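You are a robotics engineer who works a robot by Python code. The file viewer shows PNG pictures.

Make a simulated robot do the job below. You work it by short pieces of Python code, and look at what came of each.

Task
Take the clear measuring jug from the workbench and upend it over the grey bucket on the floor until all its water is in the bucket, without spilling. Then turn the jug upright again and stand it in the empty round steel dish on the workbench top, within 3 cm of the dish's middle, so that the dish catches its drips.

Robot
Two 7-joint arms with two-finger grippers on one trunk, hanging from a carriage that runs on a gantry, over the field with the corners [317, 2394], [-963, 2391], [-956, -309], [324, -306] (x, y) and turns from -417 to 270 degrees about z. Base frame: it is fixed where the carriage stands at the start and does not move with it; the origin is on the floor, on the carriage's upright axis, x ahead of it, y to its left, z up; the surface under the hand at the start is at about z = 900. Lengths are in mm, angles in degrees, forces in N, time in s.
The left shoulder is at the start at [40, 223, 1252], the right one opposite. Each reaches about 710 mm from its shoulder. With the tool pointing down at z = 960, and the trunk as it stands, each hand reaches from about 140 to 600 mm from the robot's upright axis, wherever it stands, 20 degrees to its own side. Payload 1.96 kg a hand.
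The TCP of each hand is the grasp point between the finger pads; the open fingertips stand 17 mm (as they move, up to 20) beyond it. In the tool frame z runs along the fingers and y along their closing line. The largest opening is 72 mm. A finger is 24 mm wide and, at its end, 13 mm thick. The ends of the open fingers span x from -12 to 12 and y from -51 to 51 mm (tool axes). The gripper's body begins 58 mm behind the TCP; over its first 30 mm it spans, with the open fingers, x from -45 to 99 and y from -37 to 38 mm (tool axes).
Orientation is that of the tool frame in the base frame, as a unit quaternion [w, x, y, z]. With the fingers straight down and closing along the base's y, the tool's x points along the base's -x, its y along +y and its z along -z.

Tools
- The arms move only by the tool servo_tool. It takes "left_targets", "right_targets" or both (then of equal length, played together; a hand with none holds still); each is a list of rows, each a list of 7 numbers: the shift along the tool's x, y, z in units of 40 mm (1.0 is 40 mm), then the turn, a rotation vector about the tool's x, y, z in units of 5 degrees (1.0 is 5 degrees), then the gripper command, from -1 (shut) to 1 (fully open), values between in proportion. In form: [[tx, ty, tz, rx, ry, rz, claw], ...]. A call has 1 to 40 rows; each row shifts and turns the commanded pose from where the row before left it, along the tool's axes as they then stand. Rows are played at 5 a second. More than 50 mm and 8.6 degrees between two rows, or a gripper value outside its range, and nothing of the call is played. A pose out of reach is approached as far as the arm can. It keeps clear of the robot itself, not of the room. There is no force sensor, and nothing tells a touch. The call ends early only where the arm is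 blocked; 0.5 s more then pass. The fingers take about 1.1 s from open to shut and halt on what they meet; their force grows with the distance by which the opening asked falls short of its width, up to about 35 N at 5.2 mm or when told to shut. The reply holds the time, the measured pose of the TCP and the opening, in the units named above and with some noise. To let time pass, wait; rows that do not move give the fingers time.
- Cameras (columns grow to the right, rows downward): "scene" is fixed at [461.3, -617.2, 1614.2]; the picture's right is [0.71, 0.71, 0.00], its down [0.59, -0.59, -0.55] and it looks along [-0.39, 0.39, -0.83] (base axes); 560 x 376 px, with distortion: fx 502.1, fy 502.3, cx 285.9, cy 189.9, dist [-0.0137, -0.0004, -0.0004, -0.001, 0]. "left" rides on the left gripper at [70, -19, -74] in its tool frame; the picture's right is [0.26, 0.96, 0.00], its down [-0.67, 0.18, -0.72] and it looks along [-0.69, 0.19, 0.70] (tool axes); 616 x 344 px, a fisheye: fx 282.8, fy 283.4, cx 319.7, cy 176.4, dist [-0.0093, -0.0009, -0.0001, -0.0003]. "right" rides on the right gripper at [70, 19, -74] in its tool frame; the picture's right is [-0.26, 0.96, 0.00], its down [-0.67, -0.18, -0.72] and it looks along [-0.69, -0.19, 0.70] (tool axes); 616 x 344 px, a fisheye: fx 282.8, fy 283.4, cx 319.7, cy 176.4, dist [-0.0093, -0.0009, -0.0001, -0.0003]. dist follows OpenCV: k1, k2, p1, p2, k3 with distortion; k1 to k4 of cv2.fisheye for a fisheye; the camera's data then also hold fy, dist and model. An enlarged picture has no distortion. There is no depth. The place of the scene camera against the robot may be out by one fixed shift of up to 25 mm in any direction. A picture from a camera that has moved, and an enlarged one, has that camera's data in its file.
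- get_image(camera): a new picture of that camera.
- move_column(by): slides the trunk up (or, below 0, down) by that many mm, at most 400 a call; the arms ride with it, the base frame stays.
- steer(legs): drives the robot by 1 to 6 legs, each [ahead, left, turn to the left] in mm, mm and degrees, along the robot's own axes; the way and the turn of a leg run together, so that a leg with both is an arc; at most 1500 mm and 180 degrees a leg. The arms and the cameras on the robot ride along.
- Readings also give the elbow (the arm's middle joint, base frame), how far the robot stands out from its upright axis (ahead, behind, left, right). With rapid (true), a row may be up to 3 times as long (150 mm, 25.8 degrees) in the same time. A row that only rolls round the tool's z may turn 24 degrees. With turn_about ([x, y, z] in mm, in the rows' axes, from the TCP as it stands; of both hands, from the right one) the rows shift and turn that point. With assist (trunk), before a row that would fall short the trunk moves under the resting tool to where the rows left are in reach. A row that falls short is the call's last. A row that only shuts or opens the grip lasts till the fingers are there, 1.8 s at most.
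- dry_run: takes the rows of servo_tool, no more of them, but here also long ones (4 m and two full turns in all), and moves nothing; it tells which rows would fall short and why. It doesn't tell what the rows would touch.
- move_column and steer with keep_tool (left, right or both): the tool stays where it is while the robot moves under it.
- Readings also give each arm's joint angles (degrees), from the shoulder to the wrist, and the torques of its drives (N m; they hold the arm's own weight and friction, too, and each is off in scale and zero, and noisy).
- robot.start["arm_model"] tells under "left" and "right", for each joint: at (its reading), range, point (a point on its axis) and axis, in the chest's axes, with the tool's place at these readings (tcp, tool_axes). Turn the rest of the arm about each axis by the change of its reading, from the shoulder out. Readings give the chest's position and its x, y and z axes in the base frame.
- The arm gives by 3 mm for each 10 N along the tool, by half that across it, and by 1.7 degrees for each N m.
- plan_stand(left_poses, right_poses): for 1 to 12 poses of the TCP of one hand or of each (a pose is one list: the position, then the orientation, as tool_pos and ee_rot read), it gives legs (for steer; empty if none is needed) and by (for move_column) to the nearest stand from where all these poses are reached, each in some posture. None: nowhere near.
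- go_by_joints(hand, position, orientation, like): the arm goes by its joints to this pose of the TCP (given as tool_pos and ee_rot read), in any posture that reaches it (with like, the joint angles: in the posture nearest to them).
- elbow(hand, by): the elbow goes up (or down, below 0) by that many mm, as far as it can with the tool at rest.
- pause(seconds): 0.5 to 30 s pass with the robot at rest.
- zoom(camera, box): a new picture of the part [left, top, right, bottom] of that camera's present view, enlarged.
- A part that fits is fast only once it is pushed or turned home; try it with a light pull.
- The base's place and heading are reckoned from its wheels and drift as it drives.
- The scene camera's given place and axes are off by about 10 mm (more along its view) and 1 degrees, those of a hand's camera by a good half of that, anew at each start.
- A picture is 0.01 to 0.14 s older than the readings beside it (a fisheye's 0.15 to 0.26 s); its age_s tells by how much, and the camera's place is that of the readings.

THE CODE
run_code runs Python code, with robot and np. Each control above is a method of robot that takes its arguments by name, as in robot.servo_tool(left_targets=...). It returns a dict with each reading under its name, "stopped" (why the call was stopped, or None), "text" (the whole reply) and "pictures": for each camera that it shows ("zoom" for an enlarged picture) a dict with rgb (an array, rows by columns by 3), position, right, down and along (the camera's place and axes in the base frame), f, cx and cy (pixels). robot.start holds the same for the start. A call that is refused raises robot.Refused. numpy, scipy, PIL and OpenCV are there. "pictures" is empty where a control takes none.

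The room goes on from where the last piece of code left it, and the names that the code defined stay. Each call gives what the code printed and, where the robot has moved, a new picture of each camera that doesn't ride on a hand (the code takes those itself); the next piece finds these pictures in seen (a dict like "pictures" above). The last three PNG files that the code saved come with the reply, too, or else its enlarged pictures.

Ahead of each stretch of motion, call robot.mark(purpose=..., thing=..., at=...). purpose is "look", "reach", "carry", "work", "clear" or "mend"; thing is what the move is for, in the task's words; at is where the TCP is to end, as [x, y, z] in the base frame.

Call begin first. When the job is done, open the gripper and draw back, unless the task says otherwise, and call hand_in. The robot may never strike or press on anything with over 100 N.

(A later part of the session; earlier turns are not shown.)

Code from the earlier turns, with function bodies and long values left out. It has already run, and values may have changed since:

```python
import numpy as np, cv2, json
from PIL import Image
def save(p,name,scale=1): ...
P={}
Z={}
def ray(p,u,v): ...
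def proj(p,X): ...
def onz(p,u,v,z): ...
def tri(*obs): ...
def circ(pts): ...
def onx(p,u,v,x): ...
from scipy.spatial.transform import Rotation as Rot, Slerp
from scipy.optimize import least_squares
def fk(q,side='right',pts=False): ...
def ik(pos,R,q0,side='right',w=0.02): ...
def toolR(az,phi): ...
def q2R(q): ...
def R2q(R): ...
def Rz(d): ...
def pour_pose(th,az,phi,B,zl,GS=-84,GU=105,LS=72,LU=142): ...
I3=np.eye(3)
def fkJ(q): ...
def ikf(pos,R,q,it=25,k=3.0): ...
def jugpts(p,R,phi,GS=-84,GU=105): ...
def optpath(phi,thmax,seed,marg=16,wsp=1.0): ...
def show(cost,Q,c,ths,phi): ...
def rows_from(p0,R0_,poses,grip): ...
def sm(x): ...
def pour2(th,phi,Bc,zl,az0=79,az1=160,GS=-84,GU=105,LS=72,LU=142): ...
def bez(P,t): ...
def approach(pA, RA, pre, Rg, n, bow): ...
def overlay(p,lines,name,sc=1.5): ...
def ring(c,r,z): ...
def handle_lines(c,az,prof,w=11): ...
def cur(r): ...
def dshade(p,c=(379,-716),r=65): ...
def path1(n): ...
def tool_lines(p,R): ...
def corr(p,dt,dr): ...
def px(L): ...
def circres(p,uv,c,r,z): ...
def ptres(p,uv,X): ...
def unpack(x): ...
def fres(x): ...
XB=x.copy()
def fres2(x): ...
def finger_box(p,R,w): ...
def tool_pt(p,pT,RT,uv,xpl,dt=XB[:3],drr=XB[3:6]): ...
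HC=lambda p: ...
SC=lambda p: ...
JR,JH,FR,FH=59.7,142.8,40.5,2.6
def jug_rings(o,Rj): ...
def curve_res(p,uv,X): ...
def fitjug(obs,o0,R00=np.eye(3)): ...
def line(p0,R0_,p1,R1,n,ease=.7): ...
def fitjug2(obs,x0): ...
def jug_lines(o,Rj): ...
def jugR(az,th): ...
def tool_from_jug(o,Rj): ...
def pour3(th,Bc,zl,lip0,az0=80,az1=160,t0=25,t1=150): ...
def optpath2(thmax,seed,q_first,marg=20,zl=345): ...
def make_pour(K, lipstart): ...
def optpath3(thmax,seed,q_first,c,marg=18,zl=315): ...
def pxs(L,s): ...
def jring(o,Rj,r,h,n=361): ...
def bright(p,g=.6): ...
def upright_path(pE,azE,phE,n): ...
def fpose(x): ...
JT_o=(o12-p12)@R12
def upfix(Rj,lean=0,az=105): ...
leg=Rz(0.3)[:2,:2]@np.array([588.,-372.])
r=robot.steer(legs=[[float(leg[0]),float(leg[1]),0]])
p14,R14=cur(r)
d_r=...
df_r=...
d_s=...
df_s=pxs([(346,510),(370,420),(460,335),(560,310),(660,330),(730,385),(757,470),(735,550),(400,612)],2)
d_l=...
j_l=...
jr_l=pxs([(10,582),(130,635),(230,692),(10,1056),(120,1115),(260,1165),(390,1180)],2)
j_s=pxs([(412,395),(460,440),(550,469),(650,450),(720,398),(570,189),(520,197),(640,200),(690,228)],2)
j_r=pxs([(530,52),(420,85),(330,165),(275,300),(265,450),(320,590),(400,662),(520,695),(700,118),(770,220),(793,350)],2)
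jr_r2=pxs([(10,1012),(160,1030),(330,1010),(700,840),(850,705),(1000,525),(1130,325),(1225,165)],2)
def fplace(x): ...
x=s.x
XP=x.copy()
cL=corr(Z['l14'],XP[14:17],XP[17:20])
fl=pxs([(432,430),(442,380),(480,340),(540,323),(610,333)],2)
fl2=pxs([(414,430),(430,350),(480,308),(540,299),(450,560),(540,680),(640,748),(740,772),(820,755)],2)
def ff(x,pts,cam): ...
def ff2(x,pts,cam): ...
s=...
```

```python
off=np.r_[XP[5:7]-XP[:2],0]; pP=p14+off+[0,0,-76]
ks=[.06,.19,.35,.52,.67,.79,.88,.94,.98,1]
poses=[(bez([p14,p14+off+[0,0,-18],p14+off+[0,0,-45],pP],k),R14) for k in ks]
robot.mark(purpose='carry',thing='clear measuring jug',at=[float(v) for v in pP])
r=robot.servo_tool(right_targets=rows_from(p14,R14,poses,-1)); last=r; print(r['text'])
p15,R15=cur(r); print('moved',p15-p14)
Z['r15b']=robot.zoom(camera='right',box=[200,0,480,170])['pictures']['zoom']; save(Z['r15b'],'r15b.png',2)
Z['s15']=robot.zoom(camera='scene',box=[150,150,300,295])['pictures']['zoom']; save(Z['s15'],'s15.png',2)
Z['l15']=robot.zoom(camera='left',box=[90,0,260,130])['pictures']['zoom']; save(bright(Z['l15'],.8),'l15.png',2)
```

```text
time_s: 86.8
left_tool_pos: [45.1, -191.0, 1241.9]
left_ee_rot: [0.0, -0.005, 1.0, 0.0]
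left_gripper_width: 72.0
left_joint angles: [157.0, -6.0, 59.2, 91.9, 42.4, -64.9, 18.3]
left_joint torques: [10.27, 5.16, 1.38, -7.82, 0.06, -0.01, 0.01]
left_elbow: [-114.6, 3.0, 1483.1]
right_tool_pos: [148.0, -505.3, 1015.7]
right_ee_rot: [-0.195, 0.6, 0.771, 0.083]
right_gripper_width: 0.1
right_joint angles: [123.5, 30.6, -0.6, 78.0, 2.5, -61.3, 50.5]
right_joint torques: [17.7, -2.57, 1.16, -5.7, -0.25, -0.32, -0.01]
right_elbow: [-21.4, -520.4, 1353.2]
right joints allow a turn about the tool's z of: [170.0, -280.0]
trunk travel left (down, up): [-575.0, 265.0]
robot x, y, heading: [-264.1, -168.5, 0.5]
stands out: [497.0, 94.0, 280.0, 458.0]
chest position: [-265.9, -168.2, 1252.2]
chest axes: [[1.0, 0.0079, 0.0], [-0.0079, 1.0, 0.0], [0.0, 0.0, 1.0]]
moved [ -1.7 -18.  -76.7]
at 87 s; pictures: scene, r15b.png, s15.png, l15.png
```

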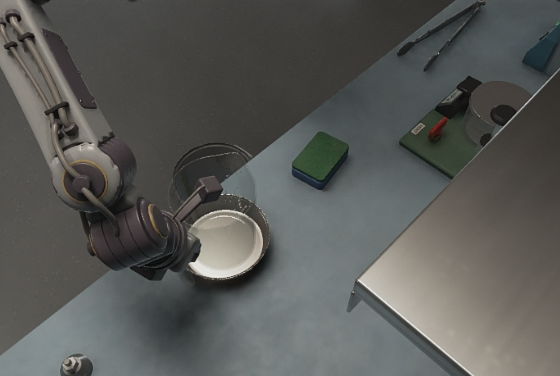

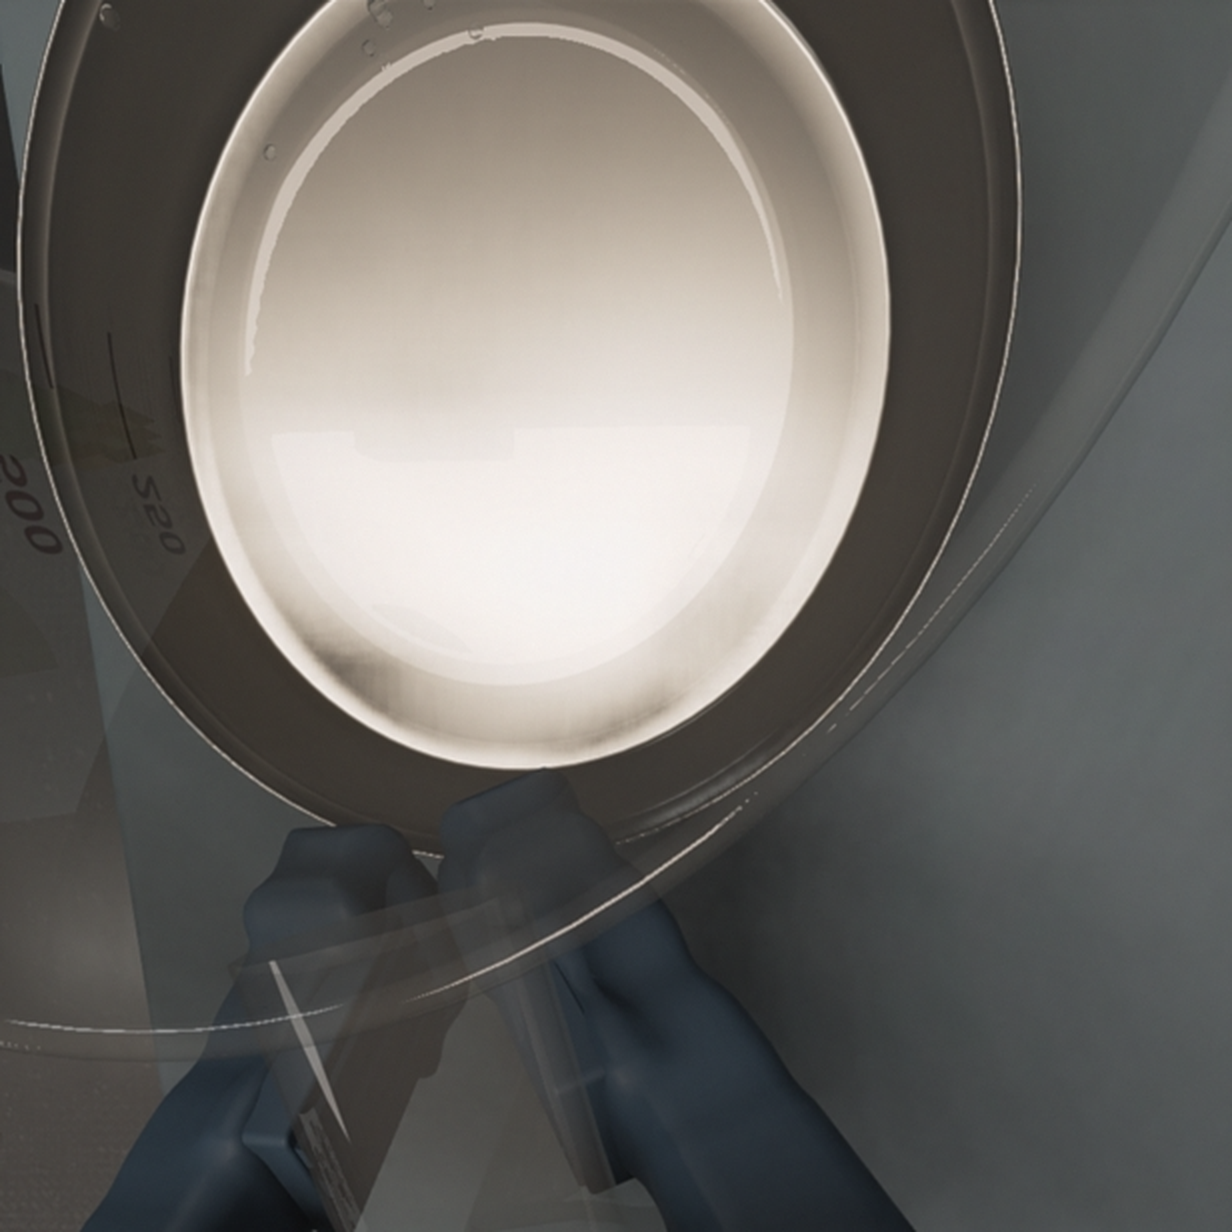

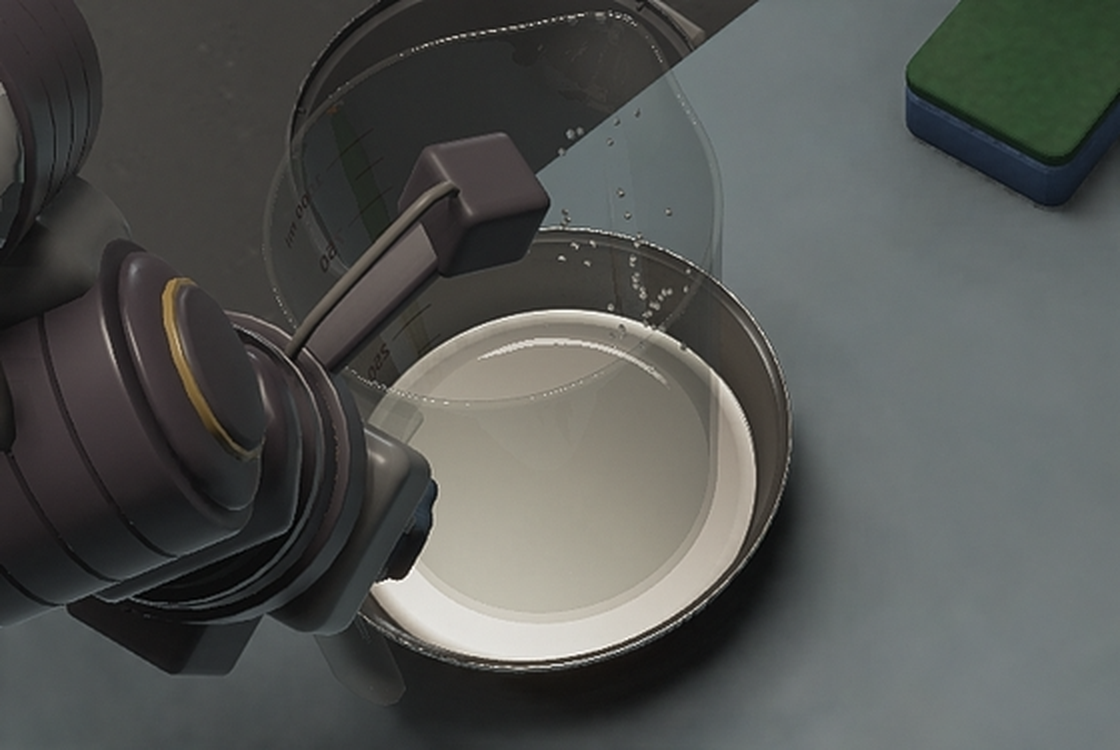

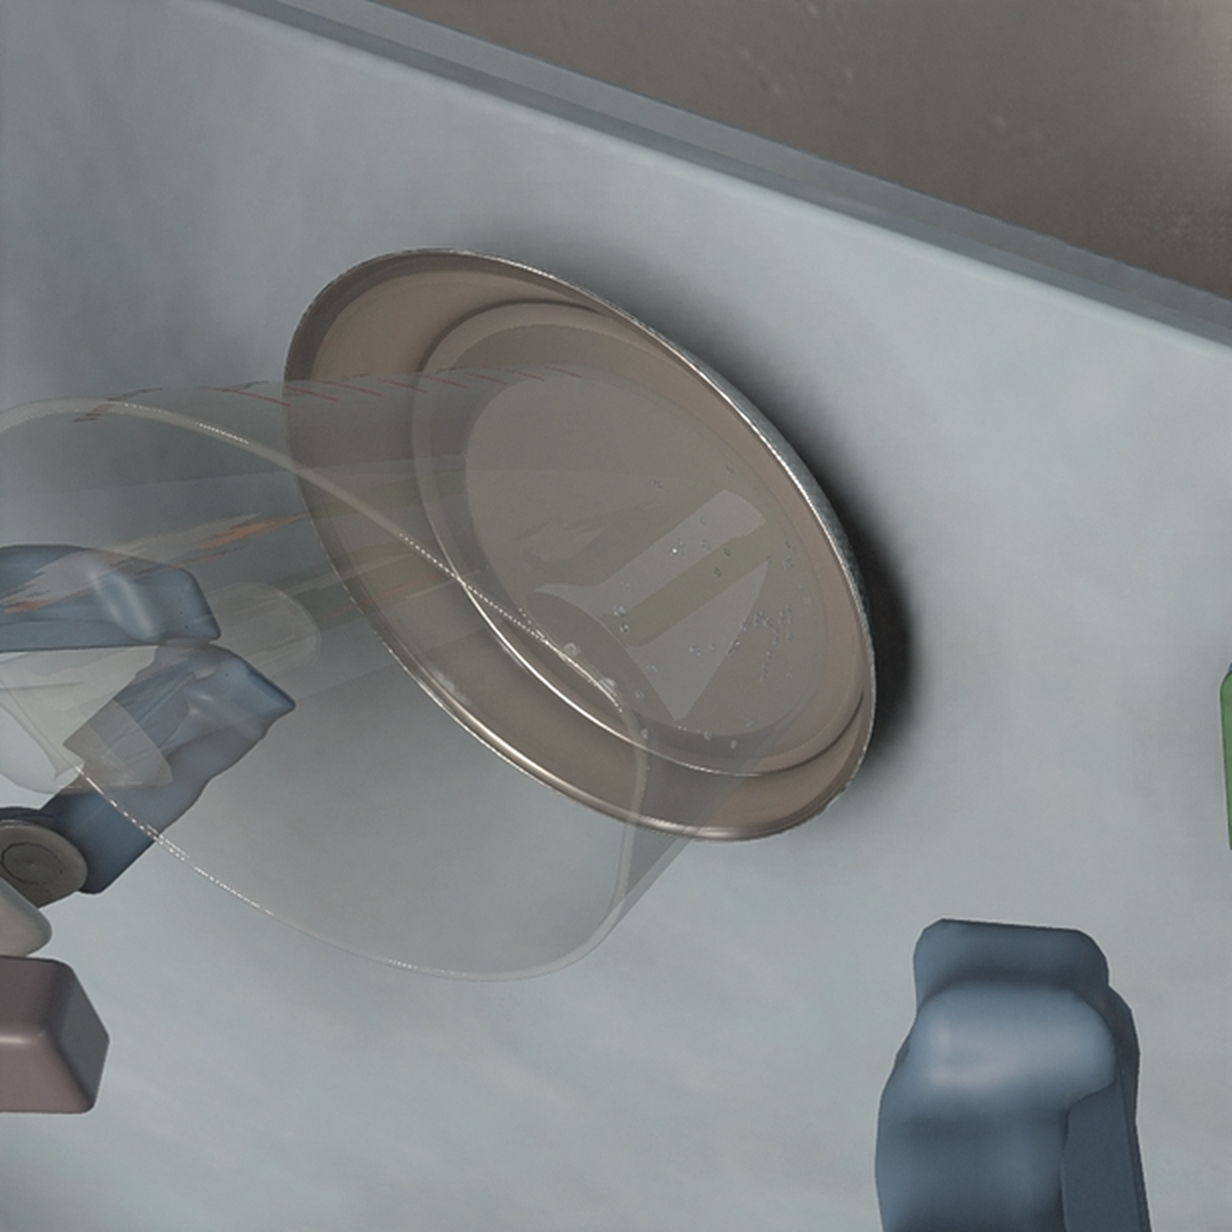

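```python
pB=p15-125*R15[:,2]
robot.mark(purpose='clear',thing='clear measuring jug',at=[float(v) for v in pB])
rows=[[0,0,0,0,0,0,0.6]]+rows_from(p15,R15,line(p15,R15,pB,R15,7,.7),1)
r=robot.servo_tool(right_targets=rows); last=r; print(r['text'])
Z['r16b']=robot.zoom(camera='right',box=[200,0,480,170])['pictures']['zoom']; save(Z['r16b'],'r16b.png',2)
Z['s16']=robot.zoom(camera='scene',box=[150,140,300,295])['pictures']['zoom']; save(Z['s16'],'s16.png',2)
Z['l16']=robot.zoom(camera='left',box=[70,0,260,130])['pictures']['zoom']; save(bright(Z['l16'],.8),'l16.png',2)
```

```text
time_s: 89.7
left_tool_pos: [45.1, -191.0, 1241.9]
left_ee_rot: [0.0, -0.005, 1.0, 0.0]
left_gripper_width: 72.0
left_joint angles: [157.0, -6.0, 59.2, 91.9, 42.4, -64.9, 18.3]
left_joint torques: [10.26, 4.84, 1.35, -7.89, 0.06, -0.02, 0.0]
left_elbow: [-114.6, 3.0, 1483.1]
right_tool_pos: [171.3, -549.2, 1130.2]
right_ee_rot: [-0.195, 0.6, 0.771, 0.084]
right_gripper_width: 72.2
right_joint angles: [131.4, 29.4, -4.6, 62.7, 4.2, -83.4, 49.0]
right_joint torques: [17.77, -4.53, 0.9, -6.74, -0.19, -0.41, -0.03]
right_elbow: [-36.8, -519.1, 1383.8]
right joints allow a turn about the tool's z of: [190.0, -300.0]
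trunk travel left (down, up): [-575.0, 265.0]
robot x, y, heading: [-264.1, -168.5, 0.5]
stands out: [521.0, 94.0, 280.0, 502.0]
chest position: [-265.9, -168.2, 1252.2]
chest axes: [[1.0, 0.0078, 0.0], [-0.0078, 1.0, 0.0], [0.0, 0.0, 1.0]]
at 90 s; pictures: scene, r16b.png, s16.png, l16.png
```

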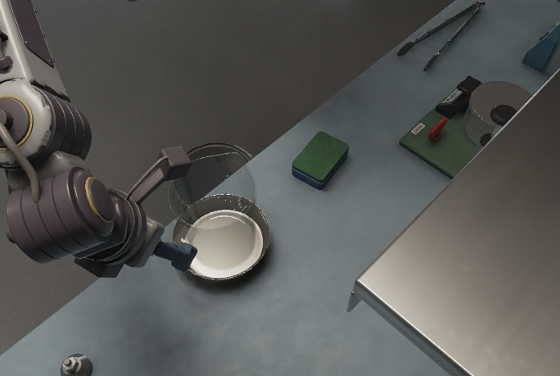

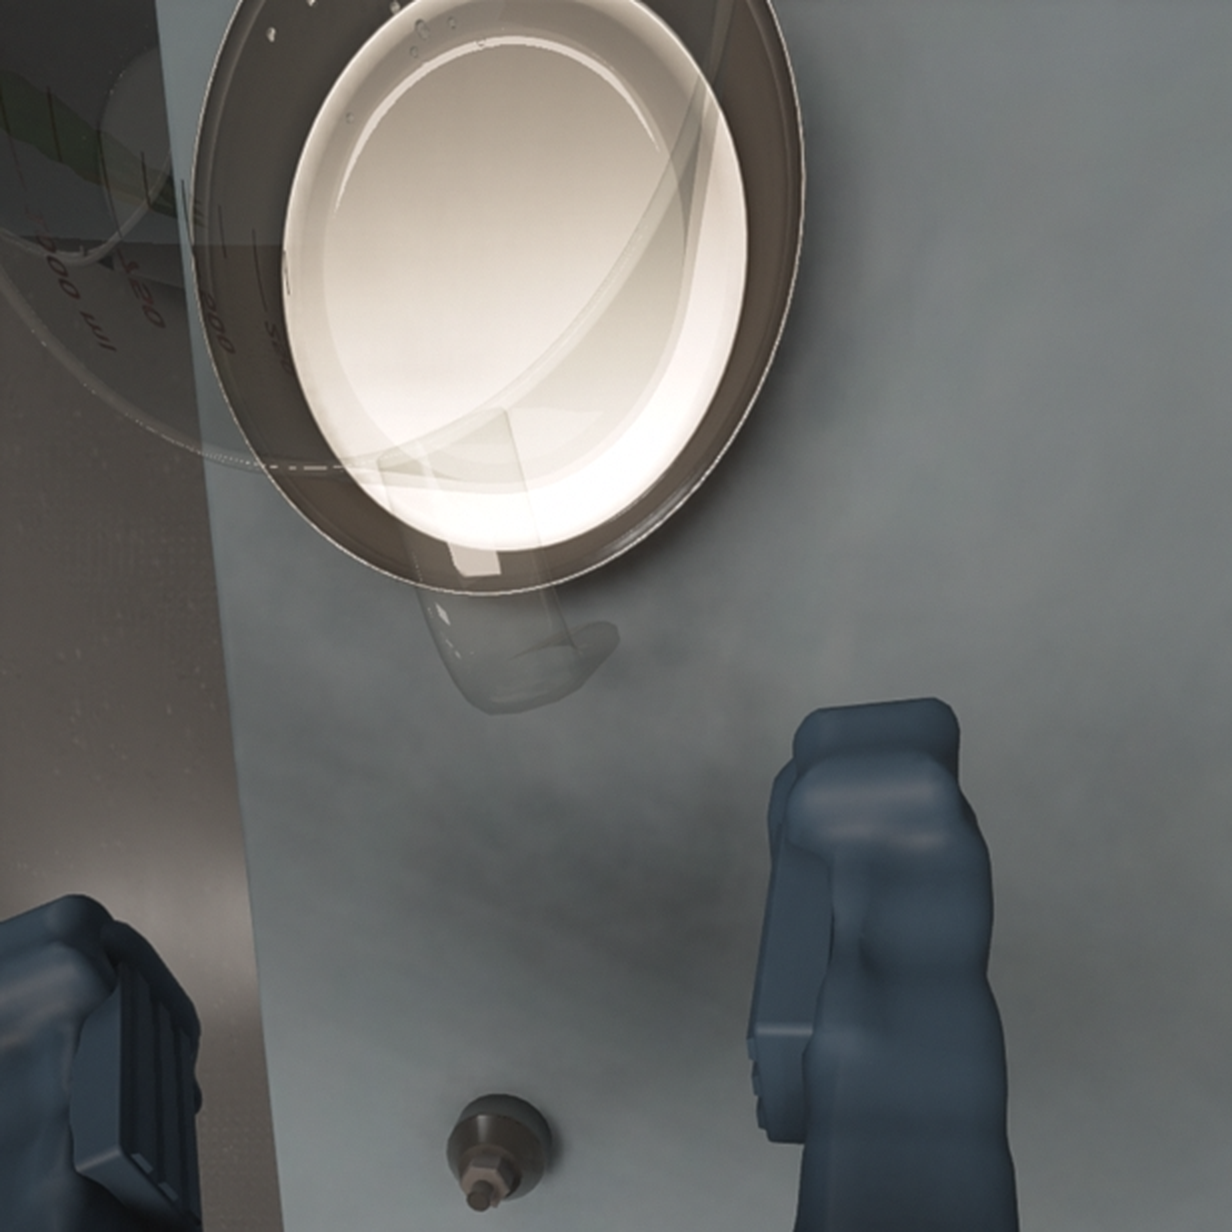

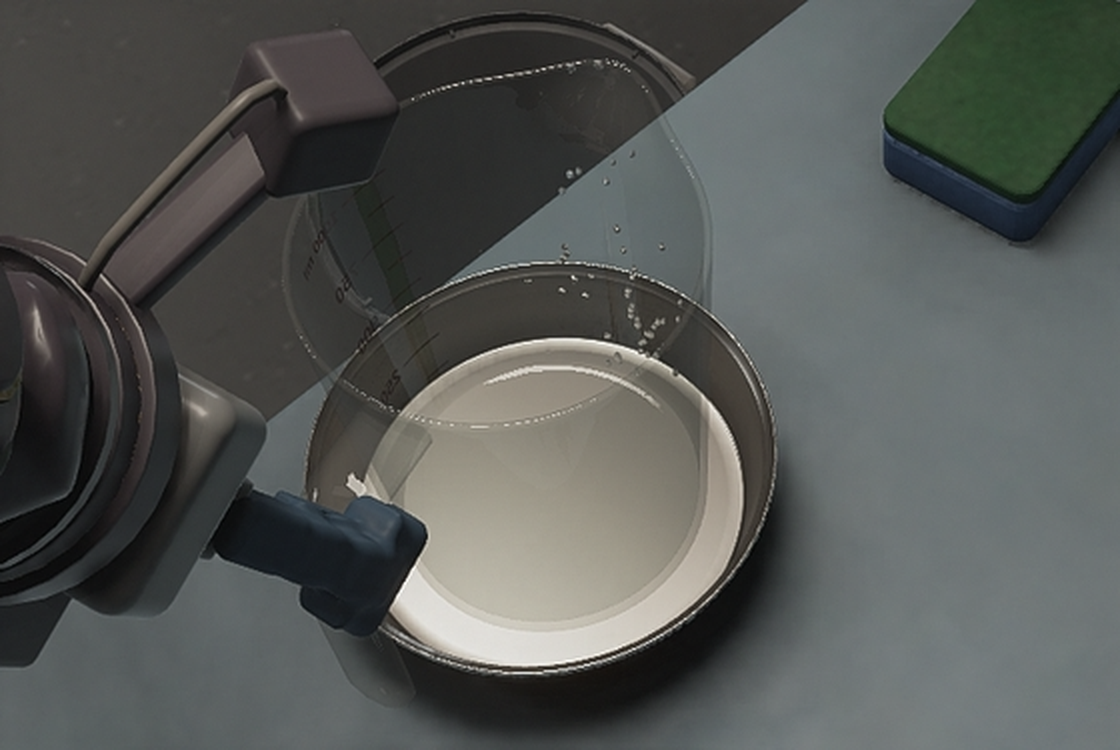

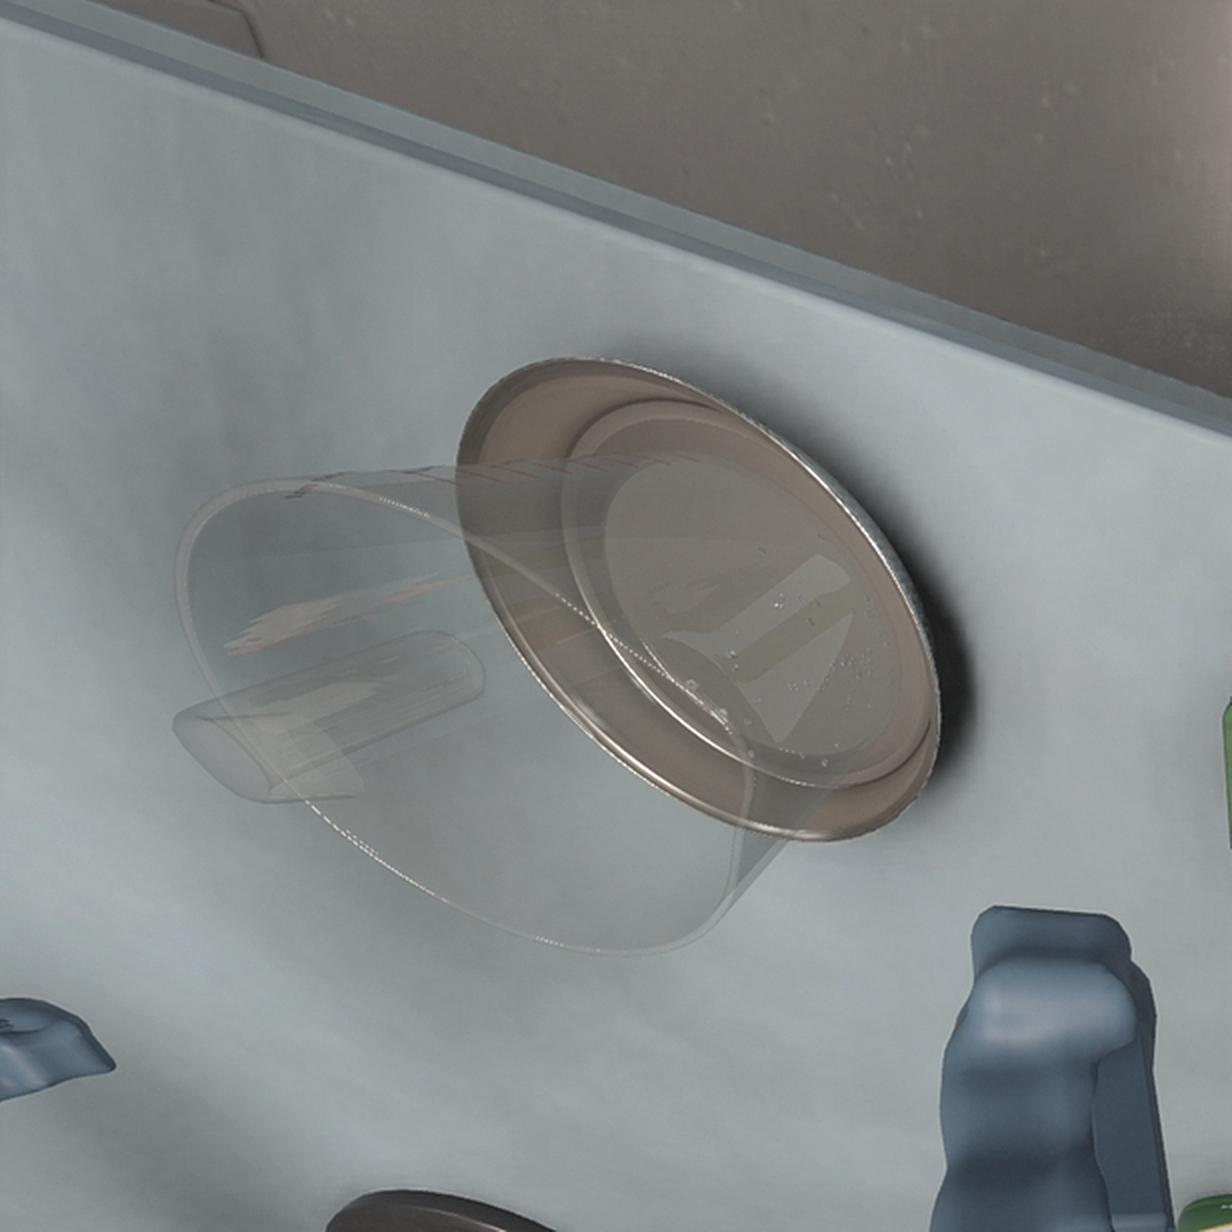

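```python
cR=HC(Z['r16b']); cS=SC(Z['s16'])
dR=pxs([(235,5),(192,190),(205,350),(270,480),(370,565),(480,596),(600,570),(710,480),(785,320),(806,170),(772,5)],2)
jR=pxs([(510,35),(420,68),(350,160),(323,270),(345,390),(500,465),(610,415),(675,310),(660,140),(590,58)],2)
rR=pxs([(5,295),(80,385),(170,445),(270,469),(400,462),(520,400),(610,295),(685,160)],2)
dS=pxs([(305,480),(345,370),(430,296),(560,262),(660,280),(740,345),(777,450),(750,560),(660,645),(540,678),(420,655)],2)
jS=pxs([(550,366),(490,381),(620,380),(660,405),(700,490),(660,575),(540,622),(450,590),(405,490)],2)
rS=pxs([(283,270),(310,355),(380,408),(480,429),(590,405),(685,325),(714,230)],2)
def fe(x):
    Rj=Rot.from_rotvec(np.radians([x[3],x[4],0])).as_matrix(); o=x[:3]
    rim=jring(o,Rj,JR,JH); bot=jring(o,Rj,47.5,4); drim=jring(x[5:8],I3,74.9,0)
    c2=dict(cS); c2['position']=cS['position']+x[8:11]
    return np.r_[curve_res(cR,dR,drim),curve_res(cR,jR,bot),curve_res(cR,rR,rim),curve_res(c2,dS,drim),curve_res(c2,jS,bot),curve_res(c2,rS,rim),x[8:11]/10]
s=least_squares(fe,[134,-436,910,0,0,134,-436,941,0,0,0],loss='soft_l1'); x=s.x
print('jug',x[:3],'tilt',np.hypot(*x[3:5]).round(1),'dish',x[5:8],'offset mm',np.hypot(*(x[:2]-x[5:7])).round(1),'rms',np.sqrt(np.mean(s.fun**2)).round(2))
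now=robot.get_image(camera='scene')['pictures']['scene']
Image.fromarray(np.hstack([P['scene']['rgb'],now['rgb']])).save('cmp.png')
```

```text
jug [ 131.9 -435.8  915. ] tilt 0.5 dish [ 133.  -437.1  942.4] offset mm 1.7 rms 0.93
at 90 s; pictures: cmp.png
```

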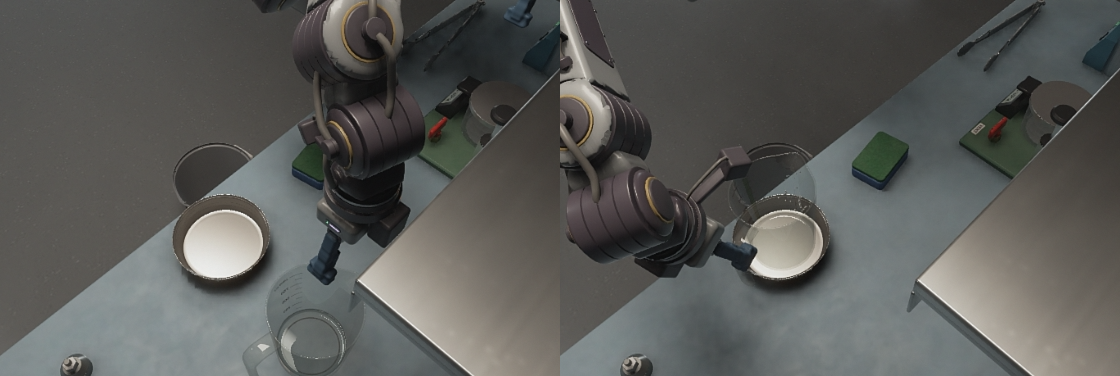

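Request:
hand_in()

```text
Handed in.
```

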